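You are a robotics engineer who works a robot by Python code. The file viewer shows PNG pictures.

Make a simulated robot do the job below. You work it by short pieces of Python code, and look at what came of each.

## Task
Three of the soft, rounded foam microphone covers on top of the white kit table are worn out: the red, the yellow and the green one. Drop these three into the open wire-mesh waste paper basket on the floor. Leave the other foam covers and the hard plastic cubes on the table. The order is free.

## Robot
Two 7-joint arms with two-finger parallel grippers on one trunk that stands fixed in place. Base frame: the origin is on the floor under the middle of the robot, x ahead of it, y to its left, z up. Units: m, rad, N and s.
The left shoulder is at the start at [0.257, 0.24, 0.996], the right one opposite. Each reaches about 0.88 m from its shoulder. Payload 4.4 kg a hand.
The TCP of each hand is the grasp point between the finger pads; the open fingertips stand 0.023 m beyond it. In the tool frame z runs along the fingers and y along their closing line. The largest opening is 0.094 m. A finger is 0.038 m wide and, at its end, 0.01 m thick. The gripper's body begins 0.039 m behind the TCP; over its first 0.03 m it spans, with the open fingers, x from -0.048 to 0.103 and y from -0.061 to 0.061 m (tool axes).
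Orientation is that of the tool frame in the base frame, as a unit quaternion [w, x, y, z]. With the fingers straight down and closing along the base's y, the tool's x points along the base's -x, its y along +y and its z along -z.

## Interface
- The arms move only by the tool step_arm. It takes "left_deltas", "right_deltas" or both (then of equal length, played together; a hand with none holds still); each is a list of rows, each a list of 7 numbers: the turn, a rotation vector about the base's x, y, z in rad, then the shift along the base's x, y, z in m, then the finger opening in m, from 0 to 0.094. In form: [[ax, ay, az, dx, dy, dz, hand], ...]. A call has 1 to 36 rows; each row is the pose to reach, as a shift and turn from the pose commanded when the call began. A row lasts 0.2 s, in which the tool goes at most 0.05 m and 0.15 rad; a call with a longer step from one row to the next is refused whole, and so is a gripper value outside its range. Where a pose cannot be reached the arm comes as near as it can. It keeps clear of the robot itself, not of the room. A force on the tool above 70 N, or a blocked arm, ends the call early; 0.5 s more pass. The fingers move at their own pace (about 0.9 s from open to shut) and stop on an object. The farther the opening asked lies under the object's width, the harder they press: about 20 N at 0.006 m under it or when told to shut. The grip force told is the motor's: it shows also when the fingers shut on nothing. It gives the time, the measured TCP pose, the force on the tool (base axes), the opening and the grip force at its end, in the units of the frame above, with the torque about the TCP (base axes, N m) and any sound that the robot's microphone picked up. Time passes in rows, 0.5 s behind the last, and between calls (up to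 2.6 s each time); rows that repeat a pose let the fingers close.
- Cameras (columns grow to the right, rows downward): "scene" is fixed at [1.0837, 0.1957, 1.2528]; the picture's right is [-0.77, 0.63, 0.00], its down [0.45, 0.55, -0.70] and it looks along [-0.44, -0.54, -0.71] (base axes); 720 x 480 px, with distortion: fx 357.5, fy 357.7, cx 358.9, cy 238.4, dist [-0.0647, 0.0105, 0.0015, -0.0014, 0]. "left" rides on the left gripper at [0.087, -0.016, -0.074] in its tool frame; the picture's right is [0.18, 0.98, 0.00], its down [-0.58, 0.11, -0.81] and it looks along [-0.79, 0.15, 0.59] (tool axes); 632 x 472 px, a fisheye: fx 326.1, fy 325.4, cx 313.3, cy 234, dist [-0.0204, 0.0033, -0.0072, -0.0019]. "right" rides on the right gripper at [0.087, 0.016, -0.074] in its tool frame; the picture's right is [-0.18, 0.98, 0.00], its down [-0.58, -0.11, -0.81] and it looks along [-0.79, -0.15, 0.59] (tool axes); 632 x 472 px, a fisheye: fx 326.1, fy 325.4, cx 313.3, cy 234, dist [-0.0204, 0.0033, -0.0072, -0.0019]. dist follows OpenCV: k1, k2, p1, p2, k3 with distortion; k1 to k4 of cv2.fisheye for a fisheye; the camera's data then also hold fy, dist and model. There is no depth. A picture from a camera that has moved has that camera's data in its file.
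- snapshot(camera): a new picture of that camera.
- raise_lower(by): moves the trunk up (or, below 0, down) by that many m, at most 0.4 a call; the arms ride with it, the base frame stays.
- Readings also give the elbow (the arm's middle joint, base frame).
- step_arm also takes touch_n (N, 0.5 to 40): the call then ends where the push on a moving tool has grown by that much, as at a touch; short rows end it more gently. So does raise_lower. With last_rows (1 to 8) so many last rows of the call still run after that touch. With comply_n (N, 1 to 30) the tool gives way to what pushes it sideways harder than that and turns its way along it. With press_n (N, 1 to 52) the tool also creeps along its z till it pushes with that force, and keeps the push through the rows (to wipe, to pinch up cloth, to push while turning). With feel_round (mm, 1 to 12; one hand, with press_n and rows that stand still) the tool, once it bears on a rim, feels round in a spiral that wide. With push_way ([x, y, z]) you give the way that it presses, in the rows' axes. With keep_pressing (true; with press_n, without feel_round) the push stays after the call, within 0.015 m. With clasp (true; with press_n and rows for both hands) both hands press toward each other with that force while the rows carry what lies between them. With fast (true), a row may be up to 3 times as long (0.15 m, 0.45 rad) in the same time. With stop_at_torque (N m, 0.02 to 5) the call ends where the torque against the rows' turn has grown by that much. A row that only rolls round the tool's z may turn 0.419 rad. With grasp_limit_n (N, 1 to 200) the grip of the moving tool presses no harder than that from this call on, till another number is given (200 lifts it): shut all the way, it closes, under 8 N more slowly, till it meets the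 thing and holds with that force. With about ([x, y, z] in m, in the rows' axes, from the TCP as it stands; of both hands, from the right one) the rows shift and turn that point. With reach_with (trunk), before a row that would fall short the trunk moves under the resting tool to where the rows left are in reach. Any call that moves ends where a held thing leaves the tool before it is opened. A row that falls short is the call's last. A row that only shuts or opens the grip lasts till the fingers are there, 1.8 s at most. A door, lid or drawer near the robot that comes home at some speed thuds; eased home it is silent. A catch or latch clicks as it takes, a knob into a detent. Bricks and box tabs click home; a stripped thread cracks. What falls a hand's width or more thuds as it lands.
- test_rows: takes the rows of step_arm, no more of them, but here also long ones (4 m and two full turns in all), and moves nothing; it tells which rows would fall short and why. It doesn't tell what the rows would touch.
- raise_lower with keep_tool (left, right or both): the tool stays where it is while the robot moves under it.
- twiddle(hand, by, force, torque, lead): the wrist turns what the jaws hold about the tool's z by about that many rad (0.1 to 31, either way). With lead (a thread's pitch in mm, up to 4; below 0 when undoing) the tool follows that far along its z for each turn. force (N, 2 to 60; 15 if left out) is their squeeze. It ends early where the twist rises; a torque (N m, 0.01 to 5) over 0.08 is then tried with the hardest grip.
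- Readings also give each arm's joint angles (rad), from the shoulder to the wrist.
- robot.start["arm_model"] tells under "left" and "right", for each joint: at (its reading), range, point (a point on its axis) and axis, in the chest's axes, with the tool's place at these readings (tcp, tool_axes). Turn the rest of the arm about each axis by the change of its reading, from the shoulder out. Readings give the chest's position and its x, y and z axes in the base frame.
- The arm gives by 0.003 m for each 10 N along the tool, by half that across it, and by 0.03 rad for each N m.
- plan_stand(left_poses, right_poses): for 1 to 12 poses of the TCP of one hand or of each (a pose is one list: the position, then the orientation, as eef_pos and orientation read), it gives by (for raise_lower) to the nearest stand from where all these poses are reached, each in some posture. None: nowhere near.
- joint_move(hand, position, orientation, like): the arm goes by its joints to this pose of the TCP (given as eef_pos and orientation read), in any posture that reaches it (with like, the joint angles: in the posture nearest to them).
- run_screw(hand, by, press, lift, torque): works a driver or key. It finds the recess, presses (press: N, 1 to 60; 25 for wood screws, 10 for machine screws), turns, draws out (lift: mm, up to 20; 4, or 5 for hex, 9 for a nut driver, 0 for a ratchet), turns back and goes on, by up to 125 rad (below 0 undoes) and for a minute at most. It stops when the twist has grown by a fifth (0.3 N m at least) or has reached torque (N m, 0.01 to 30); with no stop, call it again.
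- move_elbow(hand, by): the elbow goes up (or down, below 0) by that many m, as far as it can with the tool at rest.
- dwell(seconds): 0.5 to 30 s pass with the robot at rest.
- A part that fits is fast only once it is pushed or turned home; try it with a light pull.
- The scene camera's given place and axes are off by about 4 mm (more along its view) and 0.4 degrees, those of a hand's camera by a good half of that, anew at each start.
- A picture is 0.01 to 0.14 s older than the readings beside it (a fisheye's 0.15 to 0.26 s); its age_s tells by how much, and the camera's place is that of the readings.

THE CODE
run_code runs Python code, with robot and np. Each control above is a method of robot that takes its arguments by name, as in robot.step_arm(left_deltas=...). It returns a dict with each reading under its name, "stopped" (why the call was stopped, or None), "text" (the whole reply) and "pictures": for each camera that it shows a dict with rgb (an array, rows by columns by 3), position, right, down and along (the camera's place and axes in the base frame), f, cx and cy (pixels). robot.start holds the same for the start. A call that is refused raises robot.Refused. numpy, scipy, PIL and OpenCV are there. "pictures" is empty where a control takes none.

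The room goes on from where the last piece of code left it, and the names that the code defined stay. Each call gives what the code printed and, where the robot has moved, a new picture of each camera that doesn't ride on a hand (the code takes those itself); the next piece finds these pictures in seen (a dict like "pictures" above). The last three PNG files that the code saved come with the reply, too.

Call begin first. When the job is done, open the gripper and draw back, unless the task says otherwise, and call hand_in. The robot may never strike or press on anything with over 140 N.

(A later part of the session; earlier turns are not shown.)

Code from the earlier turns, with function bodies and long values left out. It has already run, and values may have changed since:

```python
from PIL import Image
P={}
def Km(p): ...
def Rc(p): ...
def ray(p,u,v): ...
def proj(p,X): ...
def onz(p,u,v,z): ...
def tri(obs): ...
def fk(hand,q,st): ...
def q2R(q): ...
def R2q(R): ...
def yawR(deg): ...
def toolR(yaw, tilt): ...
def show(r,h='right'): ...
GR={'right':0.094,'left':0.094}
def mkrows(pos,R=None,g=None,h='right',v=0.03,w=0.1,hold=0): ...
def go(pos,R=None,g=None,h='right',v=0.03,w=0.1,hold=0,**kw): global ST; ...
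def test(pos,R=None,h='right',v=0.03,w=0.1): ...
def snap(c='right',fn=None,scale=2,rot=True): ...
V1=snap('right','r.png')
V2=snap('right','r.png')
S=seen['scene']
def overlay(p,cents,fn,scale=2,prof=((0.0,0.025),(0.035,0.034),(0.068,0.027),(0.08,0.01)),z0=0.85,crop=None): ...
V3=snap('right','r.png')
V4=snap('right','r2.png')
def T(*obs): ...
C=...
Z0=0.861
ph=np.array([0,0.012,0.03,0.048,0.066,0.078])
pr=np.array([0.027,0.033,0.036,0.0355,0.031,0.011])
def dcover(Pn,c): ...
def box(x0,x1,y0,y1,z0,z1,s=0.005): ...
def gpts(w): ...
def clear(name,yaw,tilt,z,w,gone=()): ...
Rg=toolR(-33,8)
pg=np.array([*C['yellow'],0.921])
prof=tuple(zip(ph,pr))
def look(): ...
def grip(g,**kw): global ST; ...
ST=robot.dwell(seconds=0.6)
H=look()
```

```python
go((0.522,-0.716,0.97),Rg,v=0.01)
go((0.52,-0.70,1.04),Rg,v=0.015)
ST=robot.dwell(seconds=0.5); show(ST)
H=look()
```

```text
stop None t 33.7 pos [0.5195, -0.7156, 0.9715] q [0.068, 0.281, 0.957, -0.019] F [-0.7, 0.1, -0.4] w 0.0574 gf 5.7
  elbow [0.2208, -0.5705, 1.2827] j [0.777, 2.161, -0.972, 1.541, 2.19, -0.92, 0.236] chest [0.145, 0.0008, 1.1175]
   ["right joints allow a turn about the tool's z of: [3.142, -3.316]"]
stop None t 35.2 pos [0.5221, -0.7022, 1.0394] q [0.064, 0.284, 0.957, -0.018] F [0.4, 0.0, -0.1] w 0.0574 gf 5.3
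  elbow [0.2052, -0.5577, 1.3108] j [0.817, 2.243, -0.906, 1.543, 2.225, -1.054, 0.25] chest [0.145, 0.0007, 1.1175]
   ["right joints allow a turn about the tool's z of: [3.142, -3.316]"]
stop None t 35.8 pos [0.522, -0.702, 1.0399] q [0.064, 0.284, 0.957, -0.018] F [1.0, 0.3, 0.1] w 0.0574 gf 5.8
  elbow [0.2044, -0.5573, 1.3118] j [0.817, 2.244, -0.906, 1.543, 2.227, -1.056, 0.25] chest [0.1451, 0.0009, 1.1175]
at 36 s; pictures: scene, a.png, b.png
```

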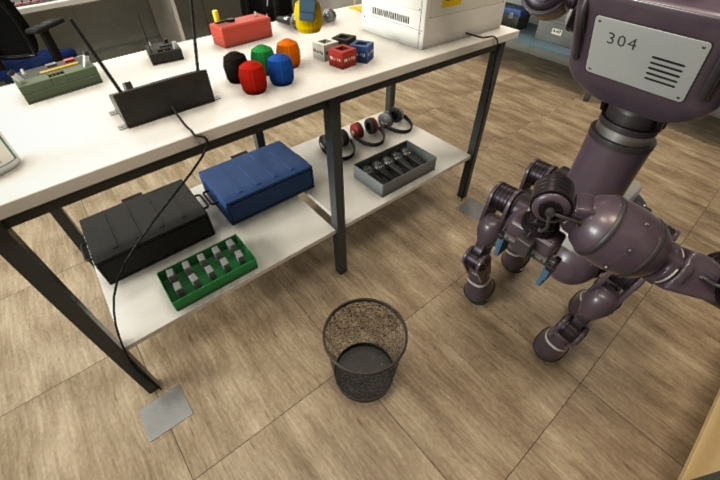

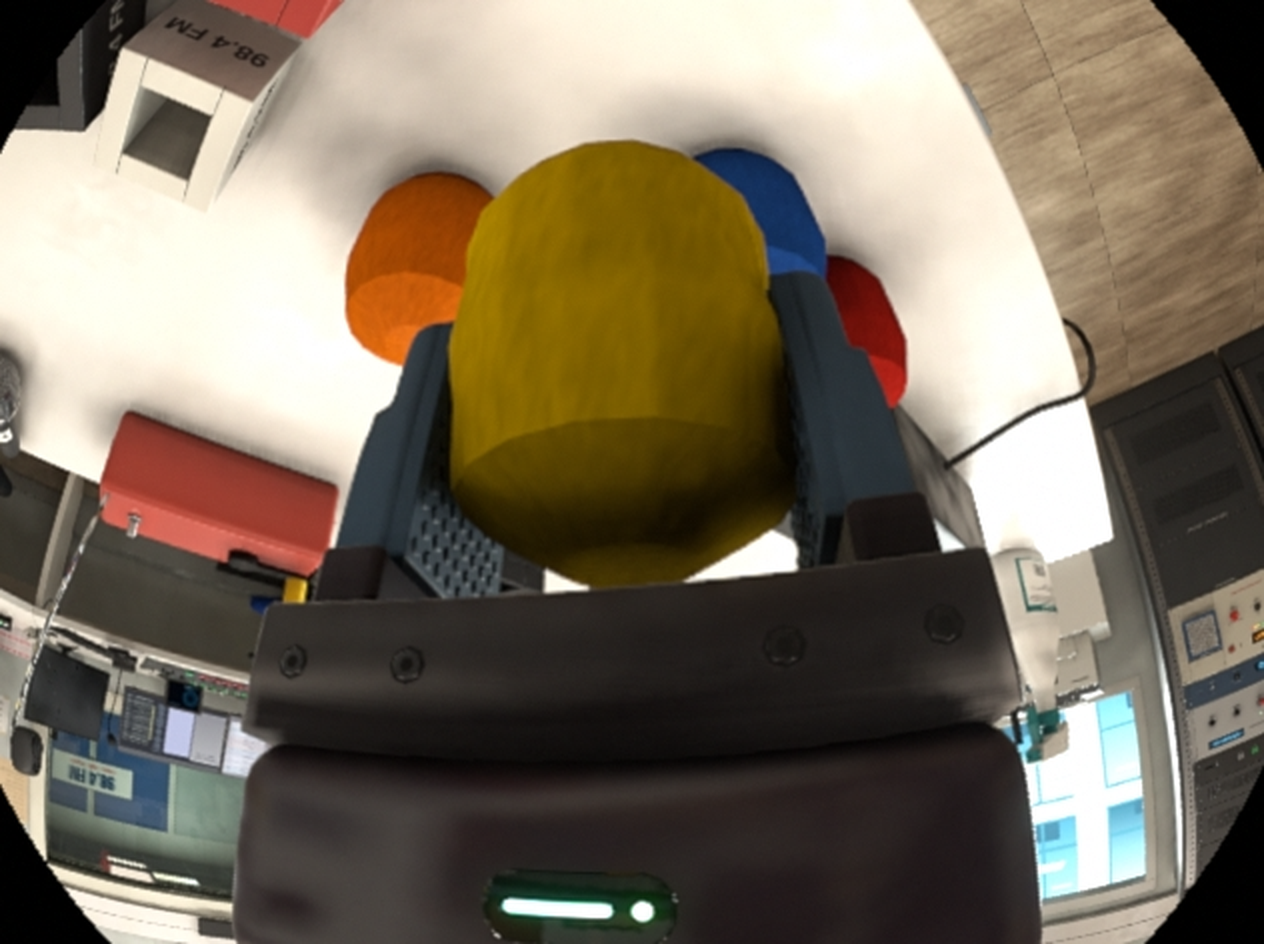

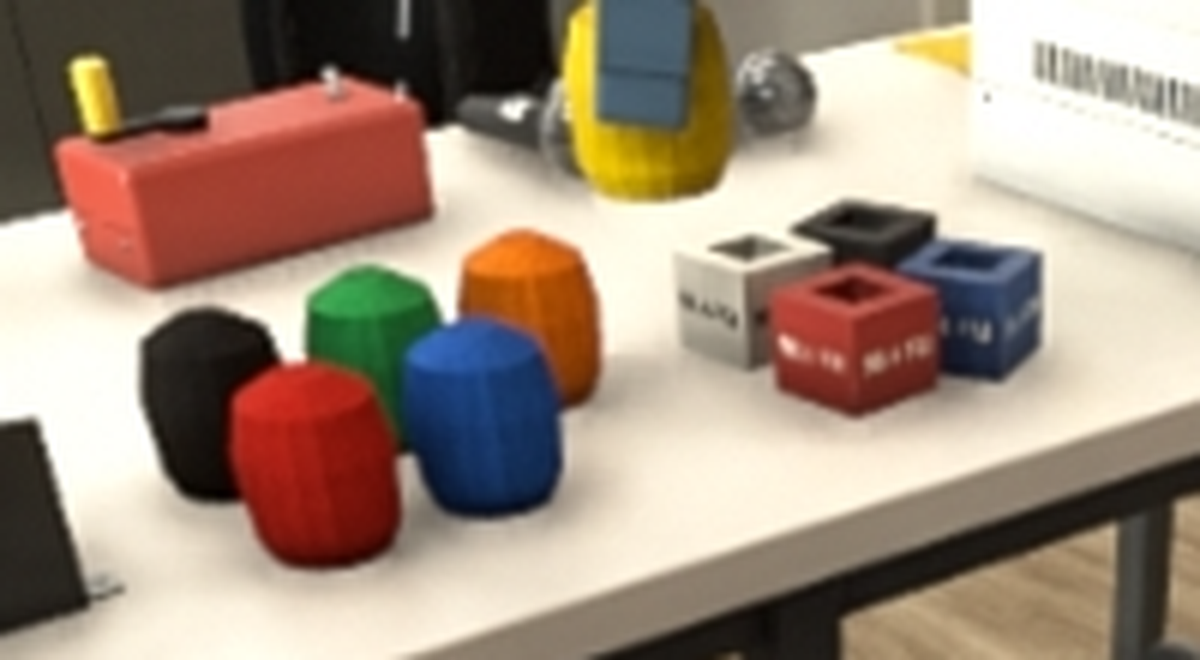

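```python
def elbow_gap():
    pts,_=fk('right',ST['right_joint angles'],ST)
    seg=np.vstack([np.linspace(pts[i],pts[i+1],8) for i in range(2,6)])
    dy=np.maximum(seg[:,1]+0.585,0); dz=np.maximum(np.maximum(seg[:,2]-0.862,0.78-seg[:,2]),0)
    return np.hypot(dy,dz).min()
def path(wps,v=0.025):
    for p,R in wps:
        r=go(p,R,v=v,w=0.08); g=elbow_gap(); print('   link gap',round(g,3))
        if r['stopped'] or g<0.095 or np.linalg.norm(np.array(r['right_eef_pos'])-p)>0.015: print('HALT'); return False
    return True
path([((0.60,-0.48,1.04),toolR(-30,12)),((0.68,-0.28,1.02),toolR(-15,20)),((0.71,-0.22,0.95),toolR(-5,20)),((0.72,-0.21,0.88),toolR(0,20)),((0.72,-0.21,0.80),toolR(0,20)),((0.72,-0.21,0.68),toolR(0,20))])
```

```text
stop None t 38.4 pos [0.6008, -0.4787, 1.0377] q [0.103, 0.258, 0.96, -0.03] F [-0.3, 0.2, 0.0] w 0.0574 gf 5.4
  elbow [0.2512, -0.5681, 1.2781] j [0.475, 2.093, -0.119, 1.936, 1.81, -1.176, 1.002] chest [0.1457, 0.0005, 1.1167]
   ["right joints allow a turn about the tool's z of: [2.269, -4.014]"]
   link gap 0.305
stop None t 41.4 pos [0.6756, -0.281, 1.0251] q [0.172, 0.129, 0.976, -0.022] F [0.2, 0.0, -0.9] w 0.0574 gf 5.7
  elbow [0.3778, -0.4695, 1.3184] j [-0.387, 2.468, 0.759, 1.901, 1.728, -0.955, 1.232] chest [0.1459, 0.0009, 1.1173]
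   ["right joints allow a turn about the tool's z of: [1.745, -4.189]"]
   link gap 0.411
stop None t 43.7 pos [0.7111, -0.2168, 0.9485] q [0.171, 0.043, 0.984, -0.01] F [0.5, -0.5, 0.3] w 0.0574 gf 5.5
  elbow [0.4432, -0.4565, 1.2248] j [-0.953, 2.562, 1.29, 1.759, 1.468, -1.035, 1.189] chest [0.1452, -0.0, 1.1181]
   ["right joints allow a turn about the tool's z of: [1.745, -4.189]"]
   link gap 0.381
stop None t 45.1 pos [0.7139, -0.2161, 0.9236] q [0.174, 0.028, 0.984, -0.004] F [0.0, 0.5, 0.2] w 0.0574 gf 5.6
  elbow [0.4458, -0.4674, 1.179] j [-1.159, 2.559, 1.501, 1.754, 1.347, -1.091, 1.164] chest [0.1471, -0.0001, 1.1167]
   ['right hand out of reach, approached as far as the arm can: row 2 (row 2: joint 1, 2 at its end (1 is at the shoulder); short by 0.024 m and 0.035 rad)', "right joints allow a turn about the tool's z of: [1.745, -4.014]"]
   link gap 0.338
HALT
at 45 s; pictures: scene
```

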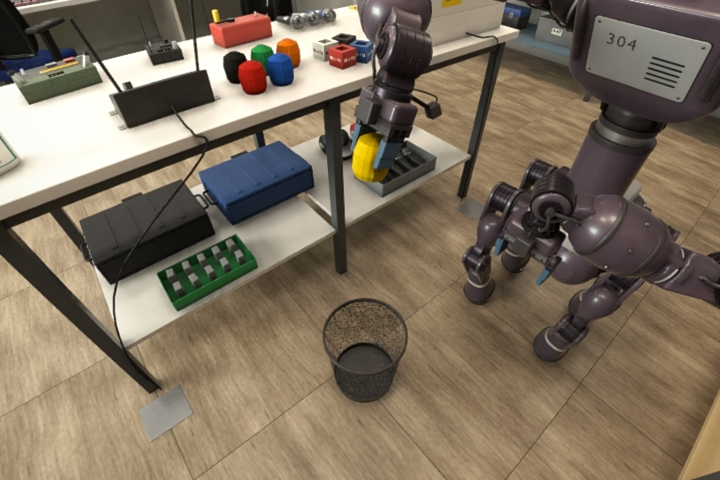

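```python
path([((0.71,-0.22,0.96),toolR(-5,20)),((0.68,-0.28,1.02),toolR(-15,20)),((0.61,-0.45,1.04),toolR(-30,14))])
```

```text
stop None t 46.7 pos [0.7111, -0.2205, 0.9607] q [0.174, 0.044, 0.984, -0.007] F [0.4, -0.1, 0.3] w 0.0574 gf 5.2
  elbow [0.4386, -0.4655, 1.2131] j [-1.009, 2.534, 1.391, 1.772, 1.447, -1.091, 1.175] chest [0.1451, -0.0004, 1.1181]
   ["right joints allow a turn about the tool's z of: [1.745, -4.189]"]
   link gap 0.372
stop None t 48.0 pos [0.6782, -0.2781, 1.0211] q [0.172, 0.125, 0.977, -0.024] F [-0.2, 0.3, 0.7] w 0.0574 gf 5.8
  elbow [0.3873, -0.5063, 1.2501] j [-0.81, 2.354, 1.3, 1.885, 1.539, -1.197, 1.246] chest [0.1463, -0.0002, 1.1149]
   ["right joints allow a turn about the tool's z of: [1.745, -4.189]"]
   link gap 0.381
stop None t 50.0 pos [0.61, -0.4535, 1.0363] q [0.115, 0.261, 0.958, -0.031] F [-0.3, -0.3, -0.4] w 0.0574 gf 5.6
  elbow [0.2663, -0.5834, 1.2274] j [-0.724, 1.963, 1.204, 1.901, 1.632, -1.335, 1.107] chest [0.1463, -0.0001, 1.115]
   ["right joints allow a turn about the tool's z of: [1.745, -4.014]"]
   link gap 0.312
at 50 s; pictures: scene
```

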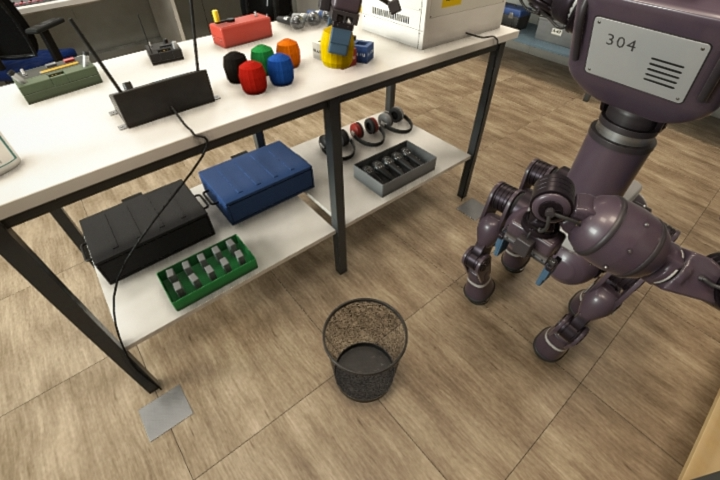

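```python
QA=[1.196,1.405,-0.419,2.11,1.243,-1.801,1.395]; PA=(0.64,-0.34,1.03); RA=toolR(-30,22)
def simj(q1):
    q0=np.array(ST['right_joint angles']); ok=True
    for s in np.linspace(0,1,9):
        pts,Rt=fk('right',q0+(np.array(q1)-q0)*s,ST); print(round(s,2),pts[3],pts[7],Rt[:,2])
        if pts[7][2]<1.0 or pts[3][2]<1.02 or pts[3][0]<0.18: ok=False
    return ok
ok=simj(QA); print(ok)
if ok:
    ST=robot.joint_move(hand='right',position=list(PA),orientation=R2q(RA),like=QA); show(ST)
```

```text
0.0 [ 0.2655 -0.5848  1.2267] [ 0.6099 -0.4541  1.0355] [ 0.2047 -0.1181 -0.9717]
0.12 [ 0.2438 -0.5942  1.2172] [ 0.5955 -0.4803  1.0451] [ 0.2171 -0.1684 -0.9616]
0.25 [ 0.2295 -0.6031  1.1975] [ 0.5842 -0.4969  1.0448] [ 0.2219 -0.1919 -0.9561]
0.38 [ 0.2258 -0.6098  1.1709] [ 0.579  -0.5014  1.037 ] [ 0.2234 -0.1939 -0.9553]
0.5 [ 0.2345 -0.6128  1.1413] [ 0.5816 -0.4924  1.0255] [ 0.2257 -0.1823 -0.957 ]
0.62 [ 0.2558 -0.6108  1.1134] [ 0.5917 -0.4699  1.0152] [ 0.2321 -0.1669 -0.9583]
0.75 [ 0.2883 -0.6026  1.0918] [ 0.607  -0.435   1.0104] [ 0.2461 -0.1573 -0.9564]
0.88 [ 0.3291 -0.5878  1.0806] [ 0.624  -0.3904  1.0141] [ 0.2725 -0.1617 -0.9485]
1.0 [ 0.3741 -0.5663  1.0826] [ 0.6388 -0.3397  1.0274] [ 0.3165 -0.1852 -0.9304]
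True
stop None t 55.8 pos [0.64, -0.3408, 1.0297] q [0.186, 0.255, 0.948, -0.049] F [0.4, 0.0, 0.1] w 0.0574 gf 5.5
  elbow [0.376, -0.5661, 1.0799] j [1.18, 1.388, -0.4, 2.108, 1.223, -1.813, 1.393] chest [0.1454, -0.0003, 1.1172]
at 56 s; pictures: scene
```

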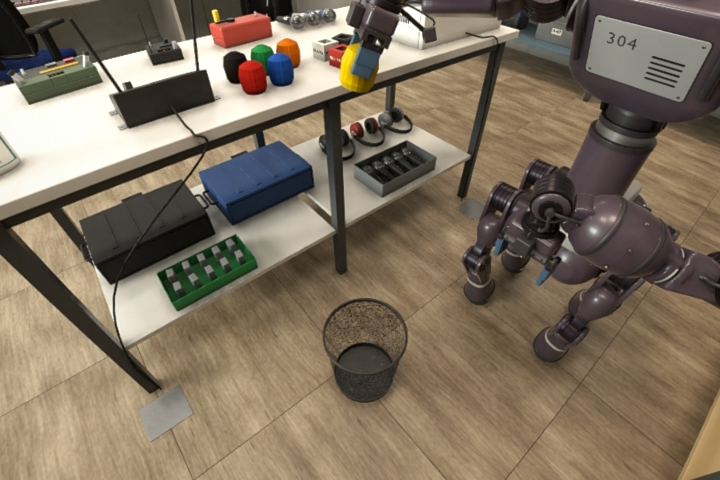

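```python
QB=[0.89,0.724,-0.209,2.009,0.6,-1.791,0.653]; PB=(0.70,-0.22,0.87); RB=toolR(0,25)
def simgap(q1):
    q0=np.array(ST['right_joint angles']); out=[]
    for s in np.linspace(0,1,11):
        pts,Rt=fk('right',q0+(np.array(q1)-q0)*s,ST)
        seg=np.vstack([np.linspace(pts[i],pts[i+1],8) for i in range(2,7)])
        dy=np.maximum(seg[:,1]+0.585,0); dz=np.maximum(np.maximum(seg[:,2]-0.862,0.78-seg[:,2]),0)
        out.append(np.hypot(dy,dz).min())
    return np.array(out)
g=simgap(QB); print(g)
if g.min()>0.11:
    ST=robot.joint_move(hand='right',position=list(PB),orientation=R2q(RB),like=QB); show(ST)
    path([((0.71,-0.22,0.78),toolR(0,22)),((0.71,-0.22,0.66),toolR(0,20))])
```

```text
[0.2184 0.1963 0.1748 0.1546 0.1366 0.1224 0.1136 0.1115 0.1167 0.1281
 0.144 ]
stop None t 57.9 pos [0.6998, -0.22, 0.8706] q [0.217, 0.002, 0.976, -0.002] F [0.2, 0.3, -0.3] w 0.0574 gf 6.3
  elbow [0.4136, -0.4716, 0.9249] j [1.058, 0.915, -0.511, 1.953, 0.756, -1.616, 0.89] chest [0.1453, -0.0003, 1.1173]
stop None t 59.6 pos [0.7113, -0.2195, 0.7754] q [0.193, -0.002, 0.981, 0.002] F [0.1, -0.7, 0.1] w 0.0574 gf 5.1
  elbow [0.3974, -0.46, 0.8929] j [0.986, 0.84, -0.581, 1.789, 0.681, -1.459, 0.824] chest [0.1453, -0.0003, 1.1173]
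   ["right joints allow a turn about the tool's z of: [3.142, -4.363]"]
   link gap 0.129
stop None t 61.1 pos [0.7099, -0.2212, 0.6647] q [0.172, -0.003, 0.985, 0.001] F [-0.2, -0.1, -0.4] w 0.0574 gf 5.6
  elbow [0.3848, -0.4355, 0.8561] j [0.932, 0.747, -0.668, 1.567, 0.597, -1.264, 0.775] chest [0.1456, -0.0002, 1.1167]
   ["right joints allow a turn about the tool's z of: [2.967, -5.061]"]
   link gap 0.15
at 61 s; pictures: scene
```

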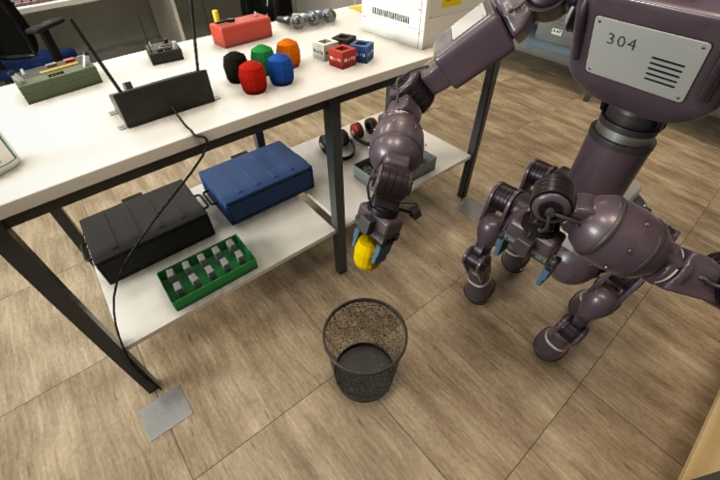

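```python
from scipy.optimize import least_squares
rim=[(P['scene'],[(970/3,1010/3),(1222/3,1010/3),(1095/3,897/3),(1095/3,1122/3)]),
     (P['left'],[(67,108),(120,58),(201,130),(110,172),(170,75)]),
     (P['right'],[(321,200),(380,246),(400,137),(345,157)])]
def res(x):
    return [np.linalg.norm(onz(p,u,v,x[2])[:2]-x[:2])-x[3] for p,l in rim for u,v in l]
s=least_squares(res,[0.72,-0.22,0.27,0.13]); print(s.x,s.fun)
ST=robot.raise_lower(by=-0.11); show(ST); show(ST,'left'); print(elbow_gap())
for z in (0.4,0.35,0.31,0.28): test((0.715,-0.218,z),toolR(0,22))
```

```text
[ 0.724  -0.2146  0.287   0.1252] [ 0.0002  0.0016  0.0006 -0.0001 -0.0016 -0.0001 -0.0006 -0.0045  0.0013
  0.003   0.0031 -0.0045  0.0017]
stop None t 63.0 pos [0.7107, -0.2214, 0.5551] q [0.169, 0.001, 0.986, 0.0] F [1.1, 0.5, -0.2] w 0.0574 gf 5.1
  elbow [0.3712, -0.4187, 0.671] j [0.986, 0.682, -0.304, 1.843, 0.398, -1.477, 0.648] chest [0.2235, 0.0009, 1.006]
stop None t 63.0 pos [0.5125, 0.0406, 0.5948] q [-0.001, 0.001, 1.0, -0.001] F [0.8, 0.5, -0.4] w 0.0942 gf 0.1
  elbow [0.3639, 0.3318, 0.6345] j [1.026, 0.459, -0.696, 2.159, 0.424, -2.016, 1.138] chest [0.2235, 0.0009, 1.006]
0.20085879074496238
every row is in reach
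every row is in reach
every row is in reach
every row is in reach
at 63 s; pictures: scene
```

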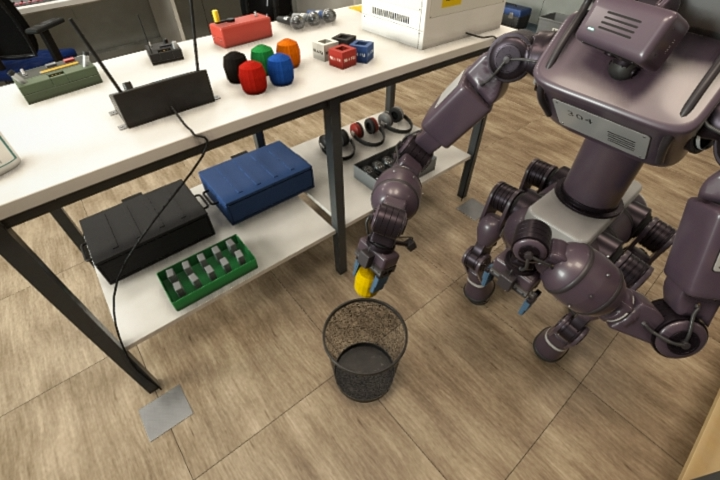

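```python
PD=(0.718,-0.216,0.32); RD=toolR(0,18)
test(PD,RD)
go((0.718,-0.216,0.42),RD,v=0.025)
go(PD,RD,v=0.015)
ST=robot.dwell(seconds=0.5)
def look2():
    snap('right','a.png'); snap('left','c.png')
    Image.fromarray(snap('scene')['rgb']).crop((280,240,460,420)).resize((900,900),Image.LANCZOS).save('b.png')
look2()
```

```text
every row is in reach
stop None t 64.8 pos [0.7165, -0.216, 0.4196] q [0.158, 0.0, 0.987, -0.001] F [0.1, 0.0, -0.9] w 0.0574 gf 5.6
  elbow [0.3672, -0.3769, 0.6485] j [1.0, 0.564, -0.38, 1.45, 0.311, -1.155, 0.585] chest [0.223, 0.0009, 1.0061]
   ["right joints allow a turn about the tool's z of: [1.047, -5.236]"]
stop None t 66.7 pos [0.7171, -0.2137, 0.32] q [0.158, 0.0, 0.987, 0.0] F [0.2, -0.4, -0.2] w 0.0574 gf 6.3
  elbow [0.3873, -0.3302, 0.6428] j [1.068, 0.456, -0.414, 1.056, 0.274, -0.866, 0.532] chest [0.2232, 0.0009, 1.0061]
   ["right joints allow a turn about the tool's z of: [0.873, -5.411]"]
at 67 s; pictures: scene, a.png, c.png, b.png
```

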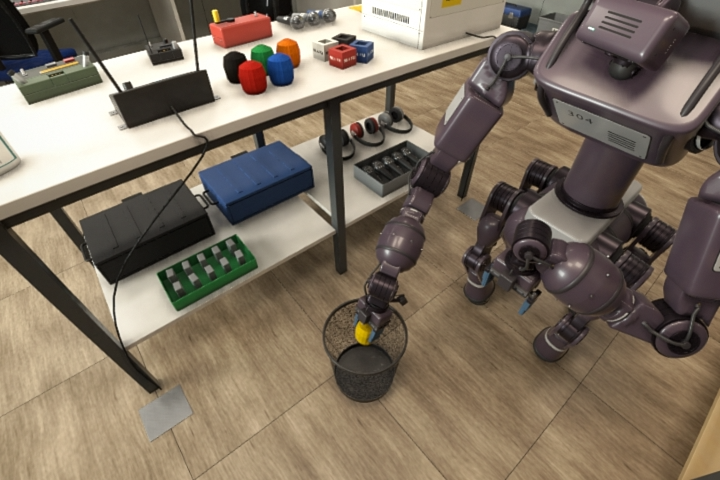

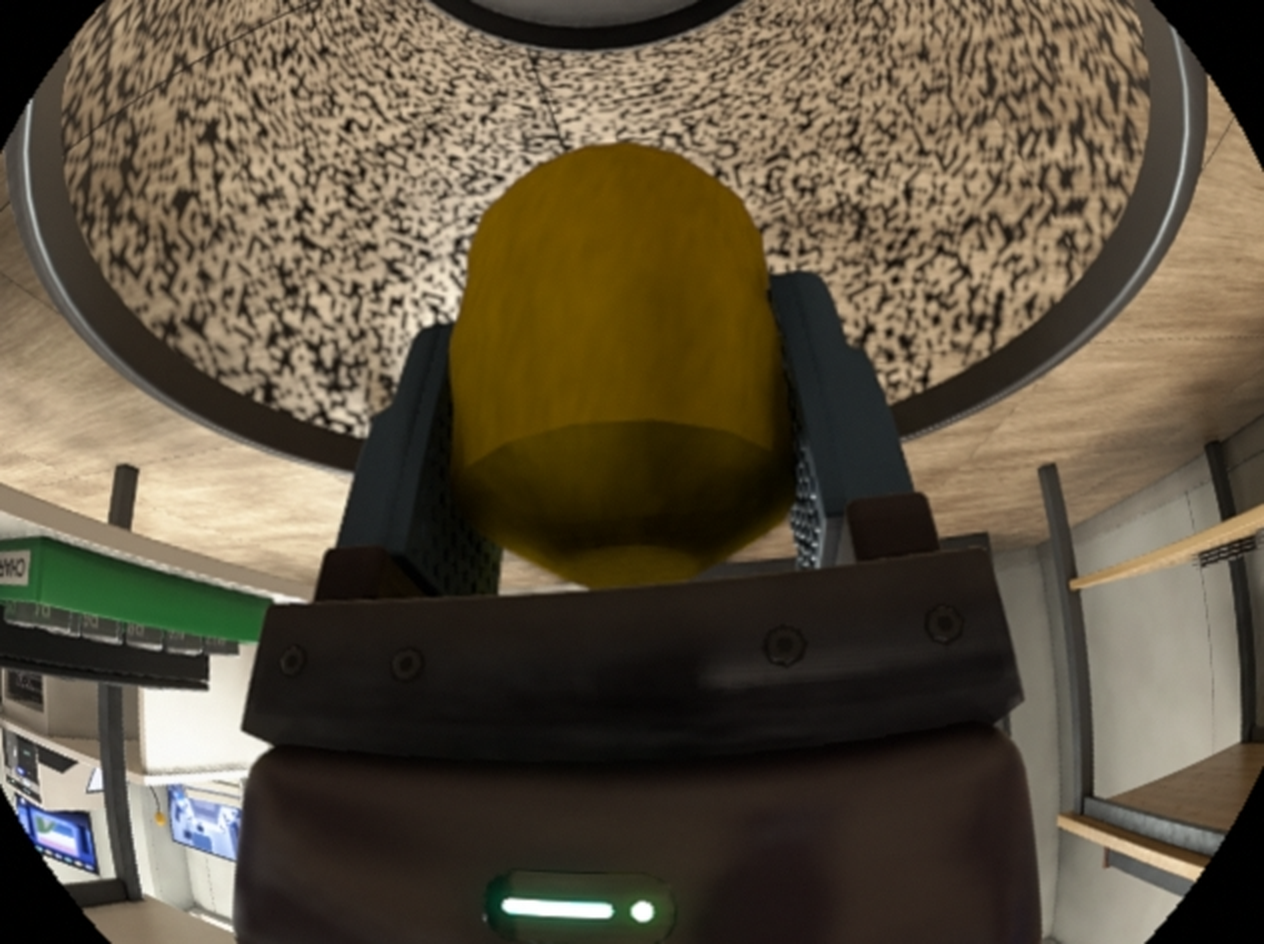

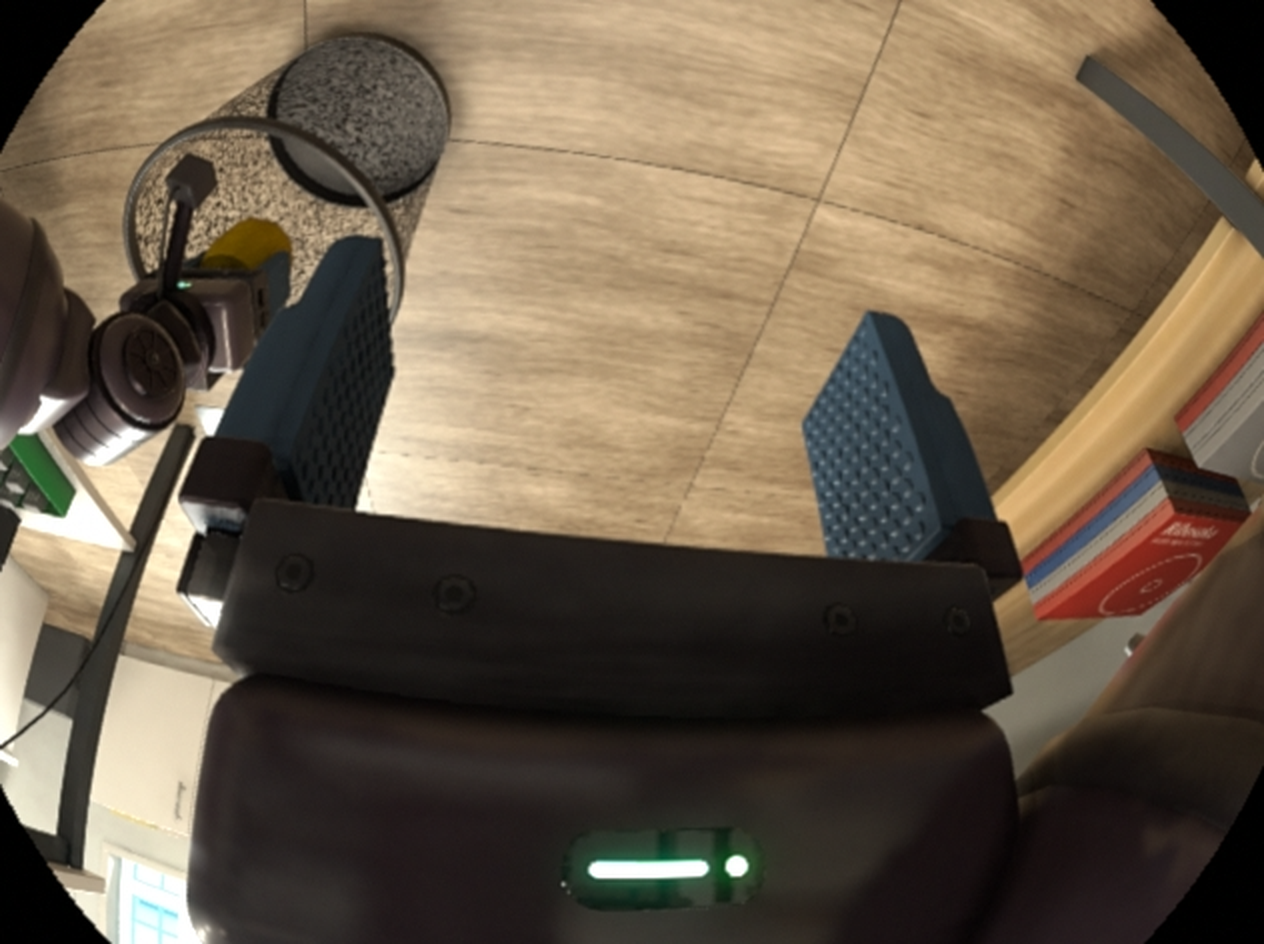

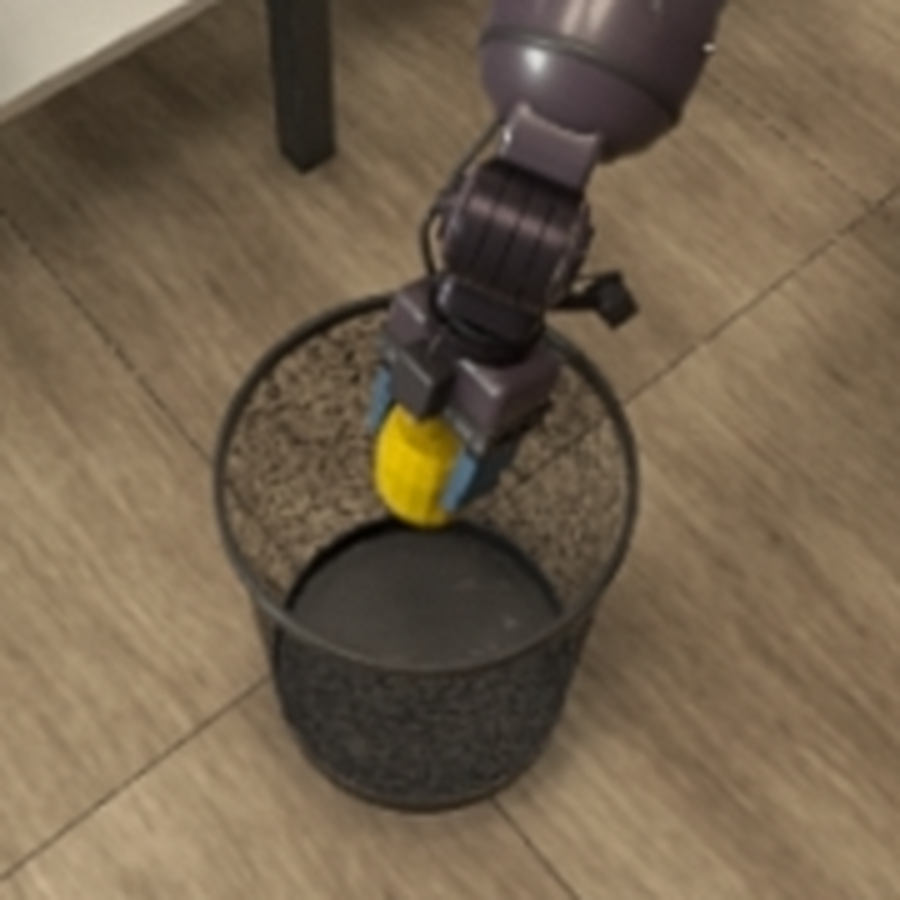

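```python
grip(0.094)
ST=robot.dwell(seconds=1); show(ST)
go((0.71,-0.22,0.555),toolR(0,20),v=0.03)
Image.fromarray(snap('scene')['rgb']).crop((280,240,460,420)).resize((900,900),Image.LANCZOS).save('b.png')
```

```text
stop None t 68.6 pos [0.717, -0.2139, 0.3201] q [0.158, 0.0, 0.987, -0.001] F [0.3, -0.3, 0.5] w 0.0941 gf 0.0
  elbow [0.3873, -0.3302, 0.6428] j [1.068, 0.456, -0.414, 1.056, 0.274, -0.866, 0.532] chest [0.2231, 0.0009, 1.0061]
   ["right joints allow a turn about the tool's z of: [0.873, -5.411]"]
stop None t 69.7 pos [0.717, -0.2139, 0.3201] q [0.158, 0.0, 0.987, -0.001] F [1.1, 0.2, 0.4] w 0.0941 gf 0.1
  elbow [0.3873, -0.3302, 0.6428] j [1.068, 0.456, -0.414, 1.056, 0.274, -0.866, 0.532] chest [0.2231, 0.0009, 1.0061]
stop None t 71.8 pos [0.7137, -0.2189, 0.555] q [0.169, 0.0, 0.986, 0.003] F [0.4, -0.6, -1.3] w 0.0941 gf 0.0
  elbow [0.3758, -0.4146, 0.6726] j [0.995, 0.675, -0.302, 1.829, 0.398, -1.475, 0.642] chest [0.2231, 0.0008, 1.0063]
   ["right joints allow a turn about the tool's z of: [1.222, -5.061]"]
at 72 s; pictures: scene, b.png
```

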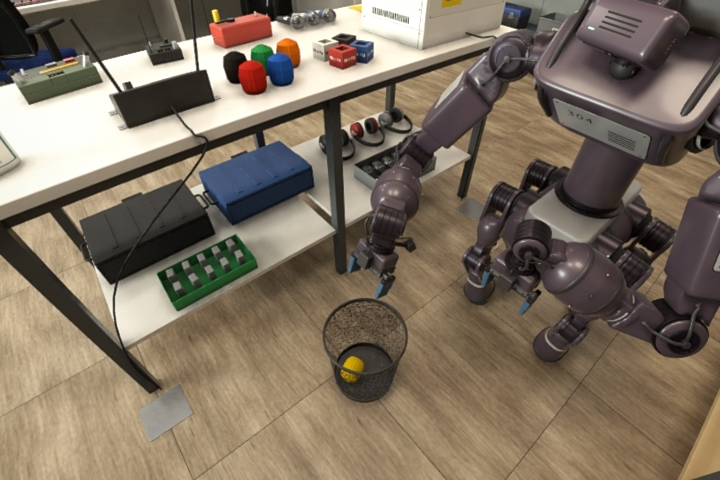

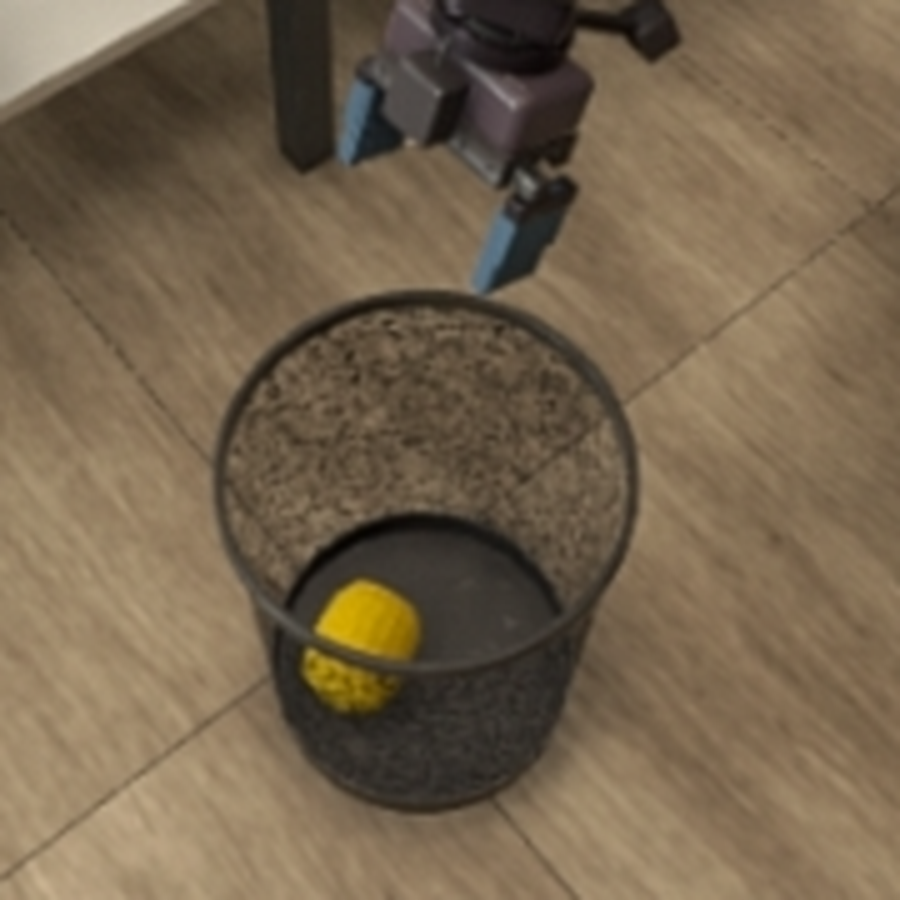

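```python
def up_to_table():
    global ST
    ST=robot.raise_lower(by=0.11); show(ST)
    if not path([((0.71,-0.22,0.77),toolR(0,22)),(PB,RB)]): return False
    g=simgap(QA); print(g)
    if g.min()<0.105: return False
    ST=robot.joint_move(hand='right',position=list(PA),orientation=R2q(RA),like=QA); show(ST)
    return path([((0.62,-0.48,1.04),toolR(-38,12))])
if up_to_table():
    Rg=toolR(-38,9); pg=np.array([*C['red'],0.917])
    test(pg-Rg.apply([0,0,0.075]),Rg)
    path([((0.66,-0.64,1.03),Rg)])
    V5=snap('right','a.png')
```

```text
stop None t 73.7 pos [0.7116, -0.2209, 0.6605] q [0.17, -0.001, 0.985, 0.002] F [-0.1, 0.3, -0.6] w 0.0941 gf 0.1
  elbow [0.3418, -0.3722, 0.7929] j [0.792, 0.475, -0.291, 1.553, 0.361, -1.414, 0.478] chest [0.1462, -0.0008, 1.116]
stop None t 75.1 pos [0.709, -0.2222, 0.7731] q [0.193, -0.001, 0.981, 0.002] F [0.5, -0.1, 0.4] w 0.0941 gf 0.1
  elbow [0.3614, -0.3832, 0.8084] j [0.845, 0.529, -0.225, 1.784, 0.41, -1.646, 0.515] chest [0.1443, -0.0008, 1.1168]
   ["right joints allow a turn about the tool's z of: [2.269, -4.189]"]
   link gap 0.202
stop None t 76.6 pos [0.6991, -0.2174, 0.8708] q [0.216, 0.001, 0.976, -0.004] F [0.3, 0.2, -0.1] w 0.0941 gf 0.1
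  elbow [0.391, -0.3851, 0.8298] j [0.934, 0.56, -0.173, 1.948, 0.452, -1.854, 0.559] chest [0.1442, -0.0009, 1.1168]
   ["right joints allow a turn about the tool's z of: [2.269, -4.189]"]
   link gap 0.199
[0.1986 0.1744 0.1516 0.1338 0.1239 0.1239 0.1336 0.1509 0.1731 0.1981
 0.2243]
stop None t 79.5 pos [0.6403, -0.3397, 1.0301] q [0.185, 0.254, 0.948, -0.049] F [1.1, 1.2, -0.2] w 0.0941 gf 0.0
  elbow [0.3749, -0.5657, 1.0825] j [1.185, 1.388, -0.407, 2.105, 1.225, -1.812, 1.389] chest [0.1443, -0.0008, 1.1169]
stop None t 81.1 pos [0.6202, -0.4817, 1.0377] q [0.098, 0.324, 0.94, -0.033] F [0.0, -0.5, 0.2] w 0.0941 gf 0.0
  elbow [0.2766, -0.5972, 1.1781] j [0.862, 1.78, -0.272, 1.885, 1.587, -1.524, 1.162] chest [0.145, 0.0006, 1.1154]
   ["right joints allow a turn about the tool's z of: [1.745, -4.014]"]
   link gap 0.304
every row is in reach
stop None t 83.0 pos [0.6589, -0.6364, 1.0297] q [0.074, 0.325, 0.942, -0.027] F [-0.2, 0.0, -0.1] w 0.0941 gf 0.0
  elbow [0.2953, -0.5977, 1.1436] j [0.925, 1.674, -0.318, 1.37, 1.534, -1.578, 0.689] chest [0.1446, 0.0006, 1.1155]
   ["right joints allow a turn about the tool's z of: [2.269, -3.665]"]
   link gap 0.273
at 83 s; pictures: scene, a.png
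```

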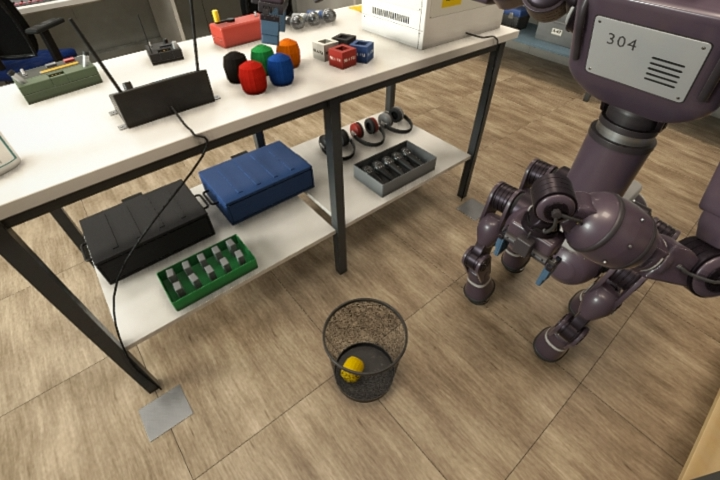

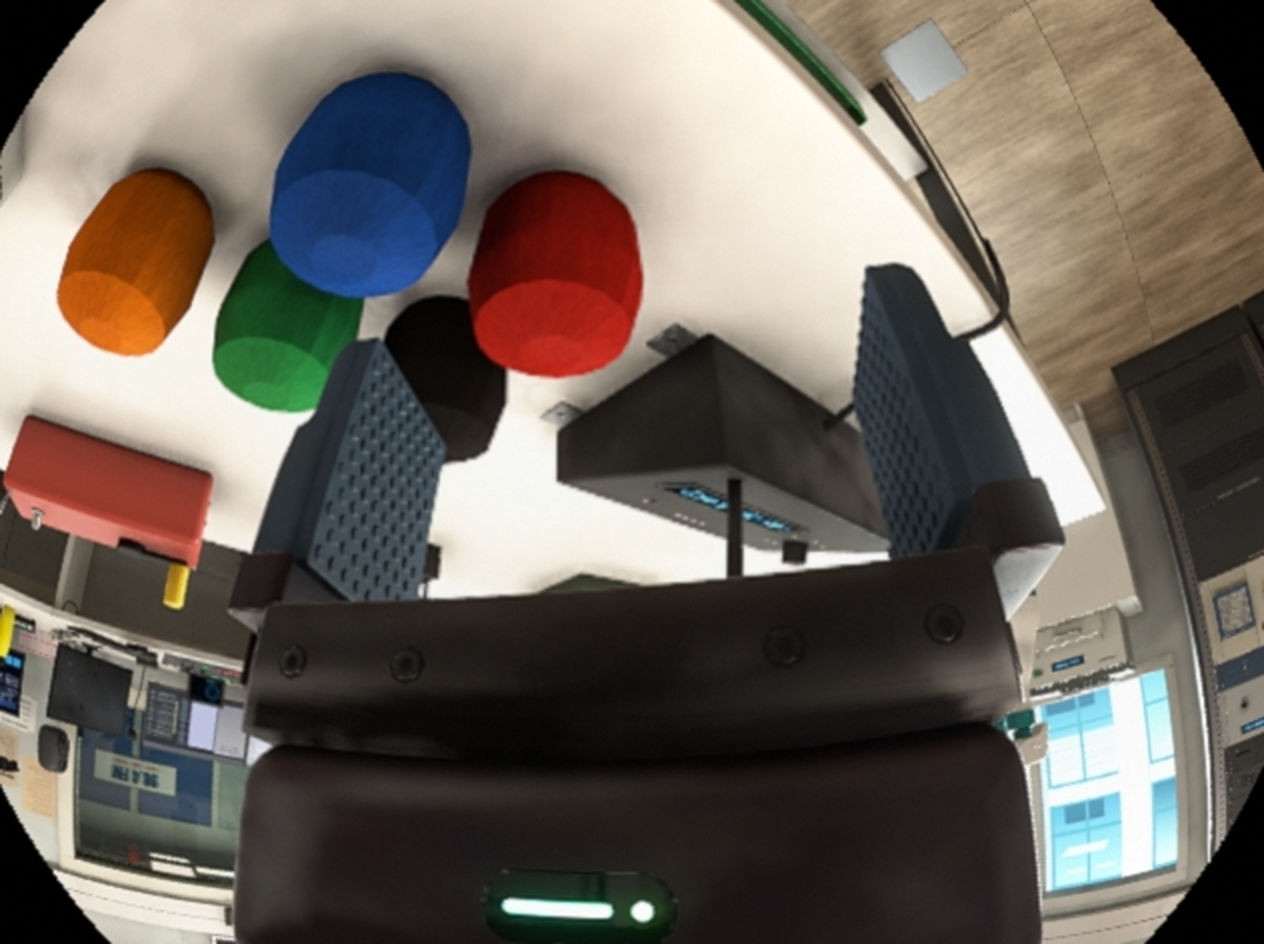

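```python
print('ant base',T((V5,735,481),(V1,725,552)), tri([(V5,735/2,481/2),(S,592/3,210/3)]))
print('red',T((V5,556,355),(V2,790,399),(V3,729,409),(V4,828,442)))
C['red']=(0.699,-0.725)
pg=np.array([*C['red'],0.918])
go(pg-Rg.apply([0,0,0.07]),Rg,g=0.088,v=0.015,hold=3)
ST=robot.dwell(seconds=0.5)
H=snap('right')
overlay(H,[C[k] for k in C if k!='yellow'],'a.png',2,prof=prof,z0=Z0+0.002)
Image.fromarray(snap('scene')['rgb']).crop((160,0,360,110)).resize((1200,660),Image.LANCZOS).save('b.png')
```

```text
ant base (array([ 0.8254, -0.7392,  0.9506]), [0.0007290932582291326, 0.0007290932582290876]) (array([ 0.8288, -0.7407,  0.9413]), [0.006583577010465018, 0.006583577010465018])
red (array([ 0.702 , -0.7262,  0.9369]), [0.004343453690405555, 0.0025811918563104167, 0.0022457368835455626, 0.0011390788248609176])
stop None t 85.2 pos [0.6912, -0.7188, 0.9892] q [0.073, 0.326, 0.942, -0.026] F [-0.3, -0.8, 0.3] w 0.088 gf 0.0
  elbow [0.3526, -0.5808, 1.1058] j [1.141, 1.489, -0.414, 0.942, 1.349, -1.581, 0.384] chest [0.1449, 0.0005, 1.1154]
   ["right joints allow a turn about the tool's z of: [2.618, -3.316]"]
at 86 s; pictures: scene, a.png, b.png
```

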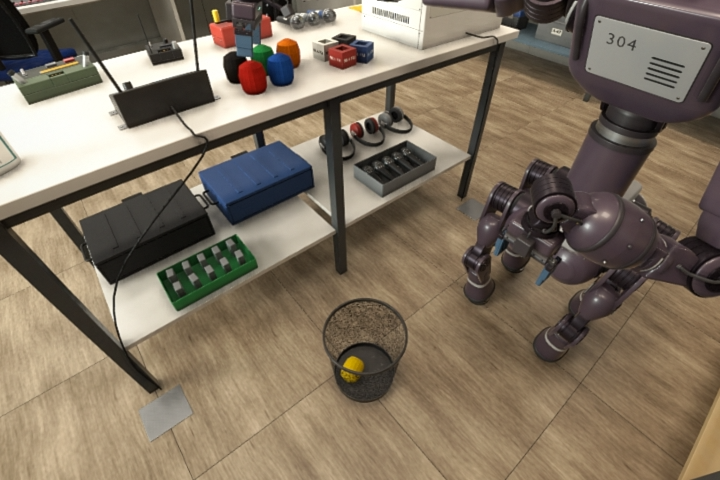

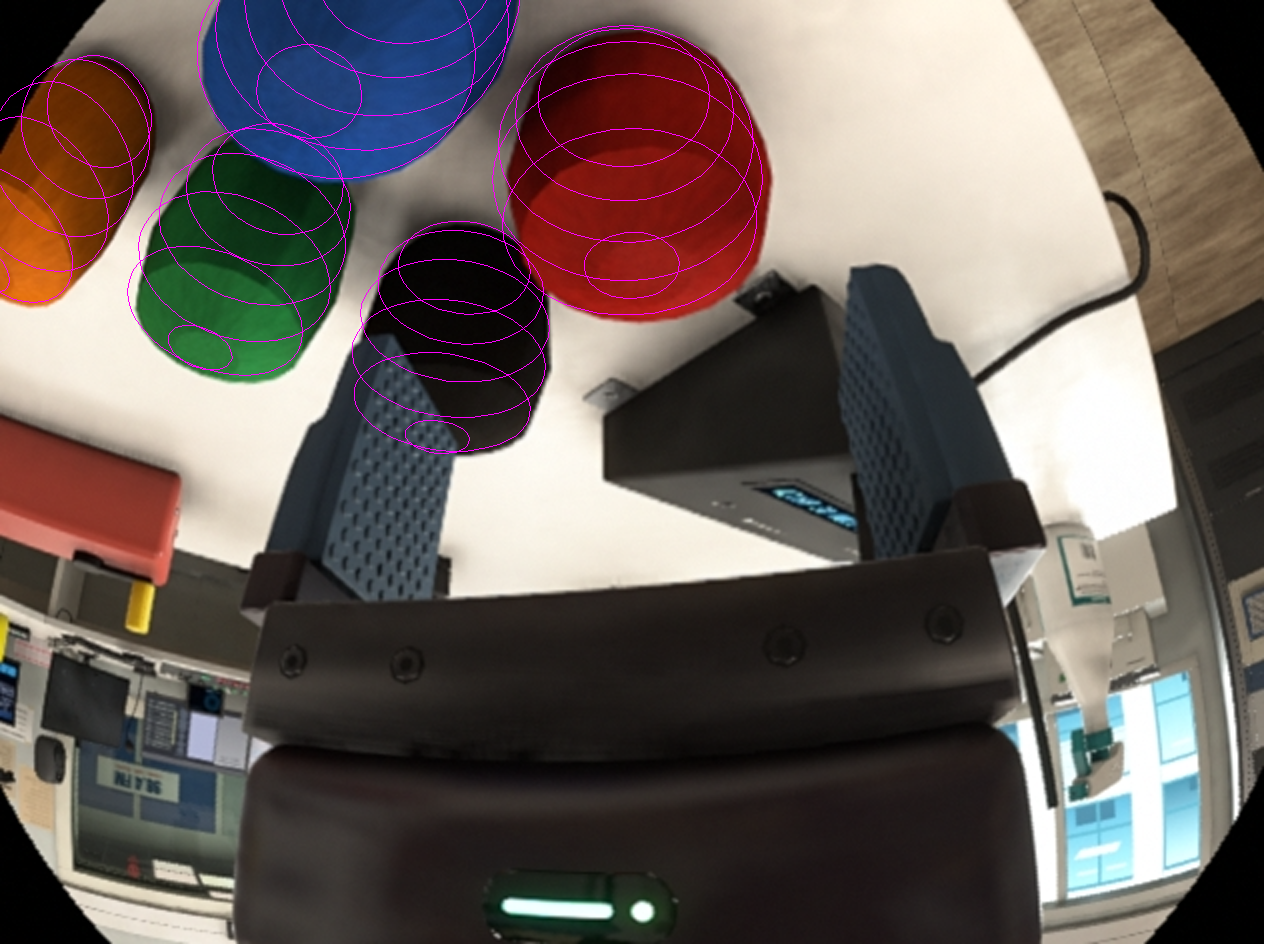

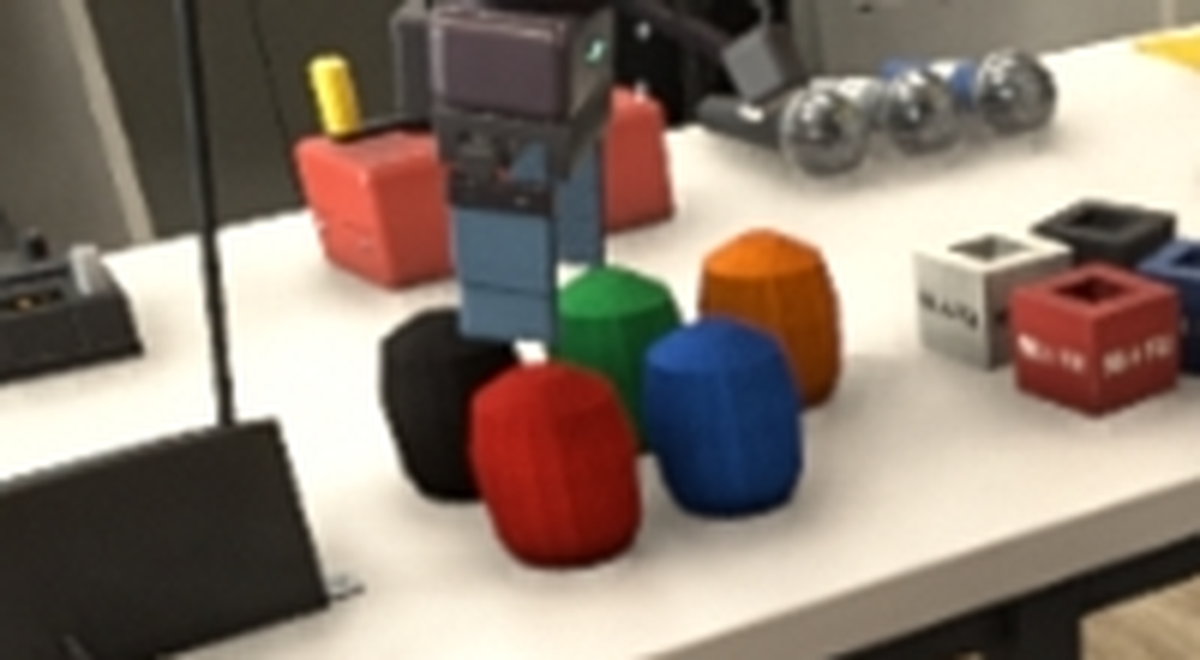

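```python
pg=np.array([0.6995,-0.7235,0.918])
go(pg-Rg.apply([0,0,0.03]),Rg,v=0.006,touch_n=4)
if not ST['stopped']: go(pg,Rg,v=0.005,touch_n=4)
ST=robot.dwell(seconds=0.5); show(ST)
H=look()
```

```text
stop None t 87.8 pos [0.6952, -0.7228, 0.9487] q [0.074, 0.321, 0.944, -0.026] F [0.1, -0.4, 1.0] w 0.088 gf 0.0
  elbow [0.3581, -0.5741, 1.0823] j [1.107, 1.442, -0.417, 0.902, 1.332, -1.517, 0.356] chest [0.1451, 0.0003, 1.1154]
   ["right joints allow a turn about the tool's z of: [2.618, -3.316]"]
stop None t 89.6 pos [0.7005, -0.7232, 0.9171] q [0.074, 0.326, 0.942, -0.021] F [1.0, 0.2, -0.6] w 0.088 gf 0.1
  elbow [0.3638, -0.572, 1.0673] j [1.096, 1.396, -0.421, 0.862, 1.316, -1.471, 0.349] chest [0.145, 0.0003, 1.1154]
   ["right joints allow a turn about the tool's z of: [2.618, -3.316]"]
stop None t 90.1 pos [0.7004, -0.7231, 0.9175] q [0.074, 0.326, 0.942, -0.021] F [0.6, 0.3, 0.0] w 0.088 gf 0.0
  elbow [0.3638, -0.572, 1.0673] j [1.094, 1.396, -0.421, 0.862, 1.316, -1.471, 0.349] chest [0.1449, 0.0004, 1.1154]
at 90 s; pictures: scene, a.png, b.png
```

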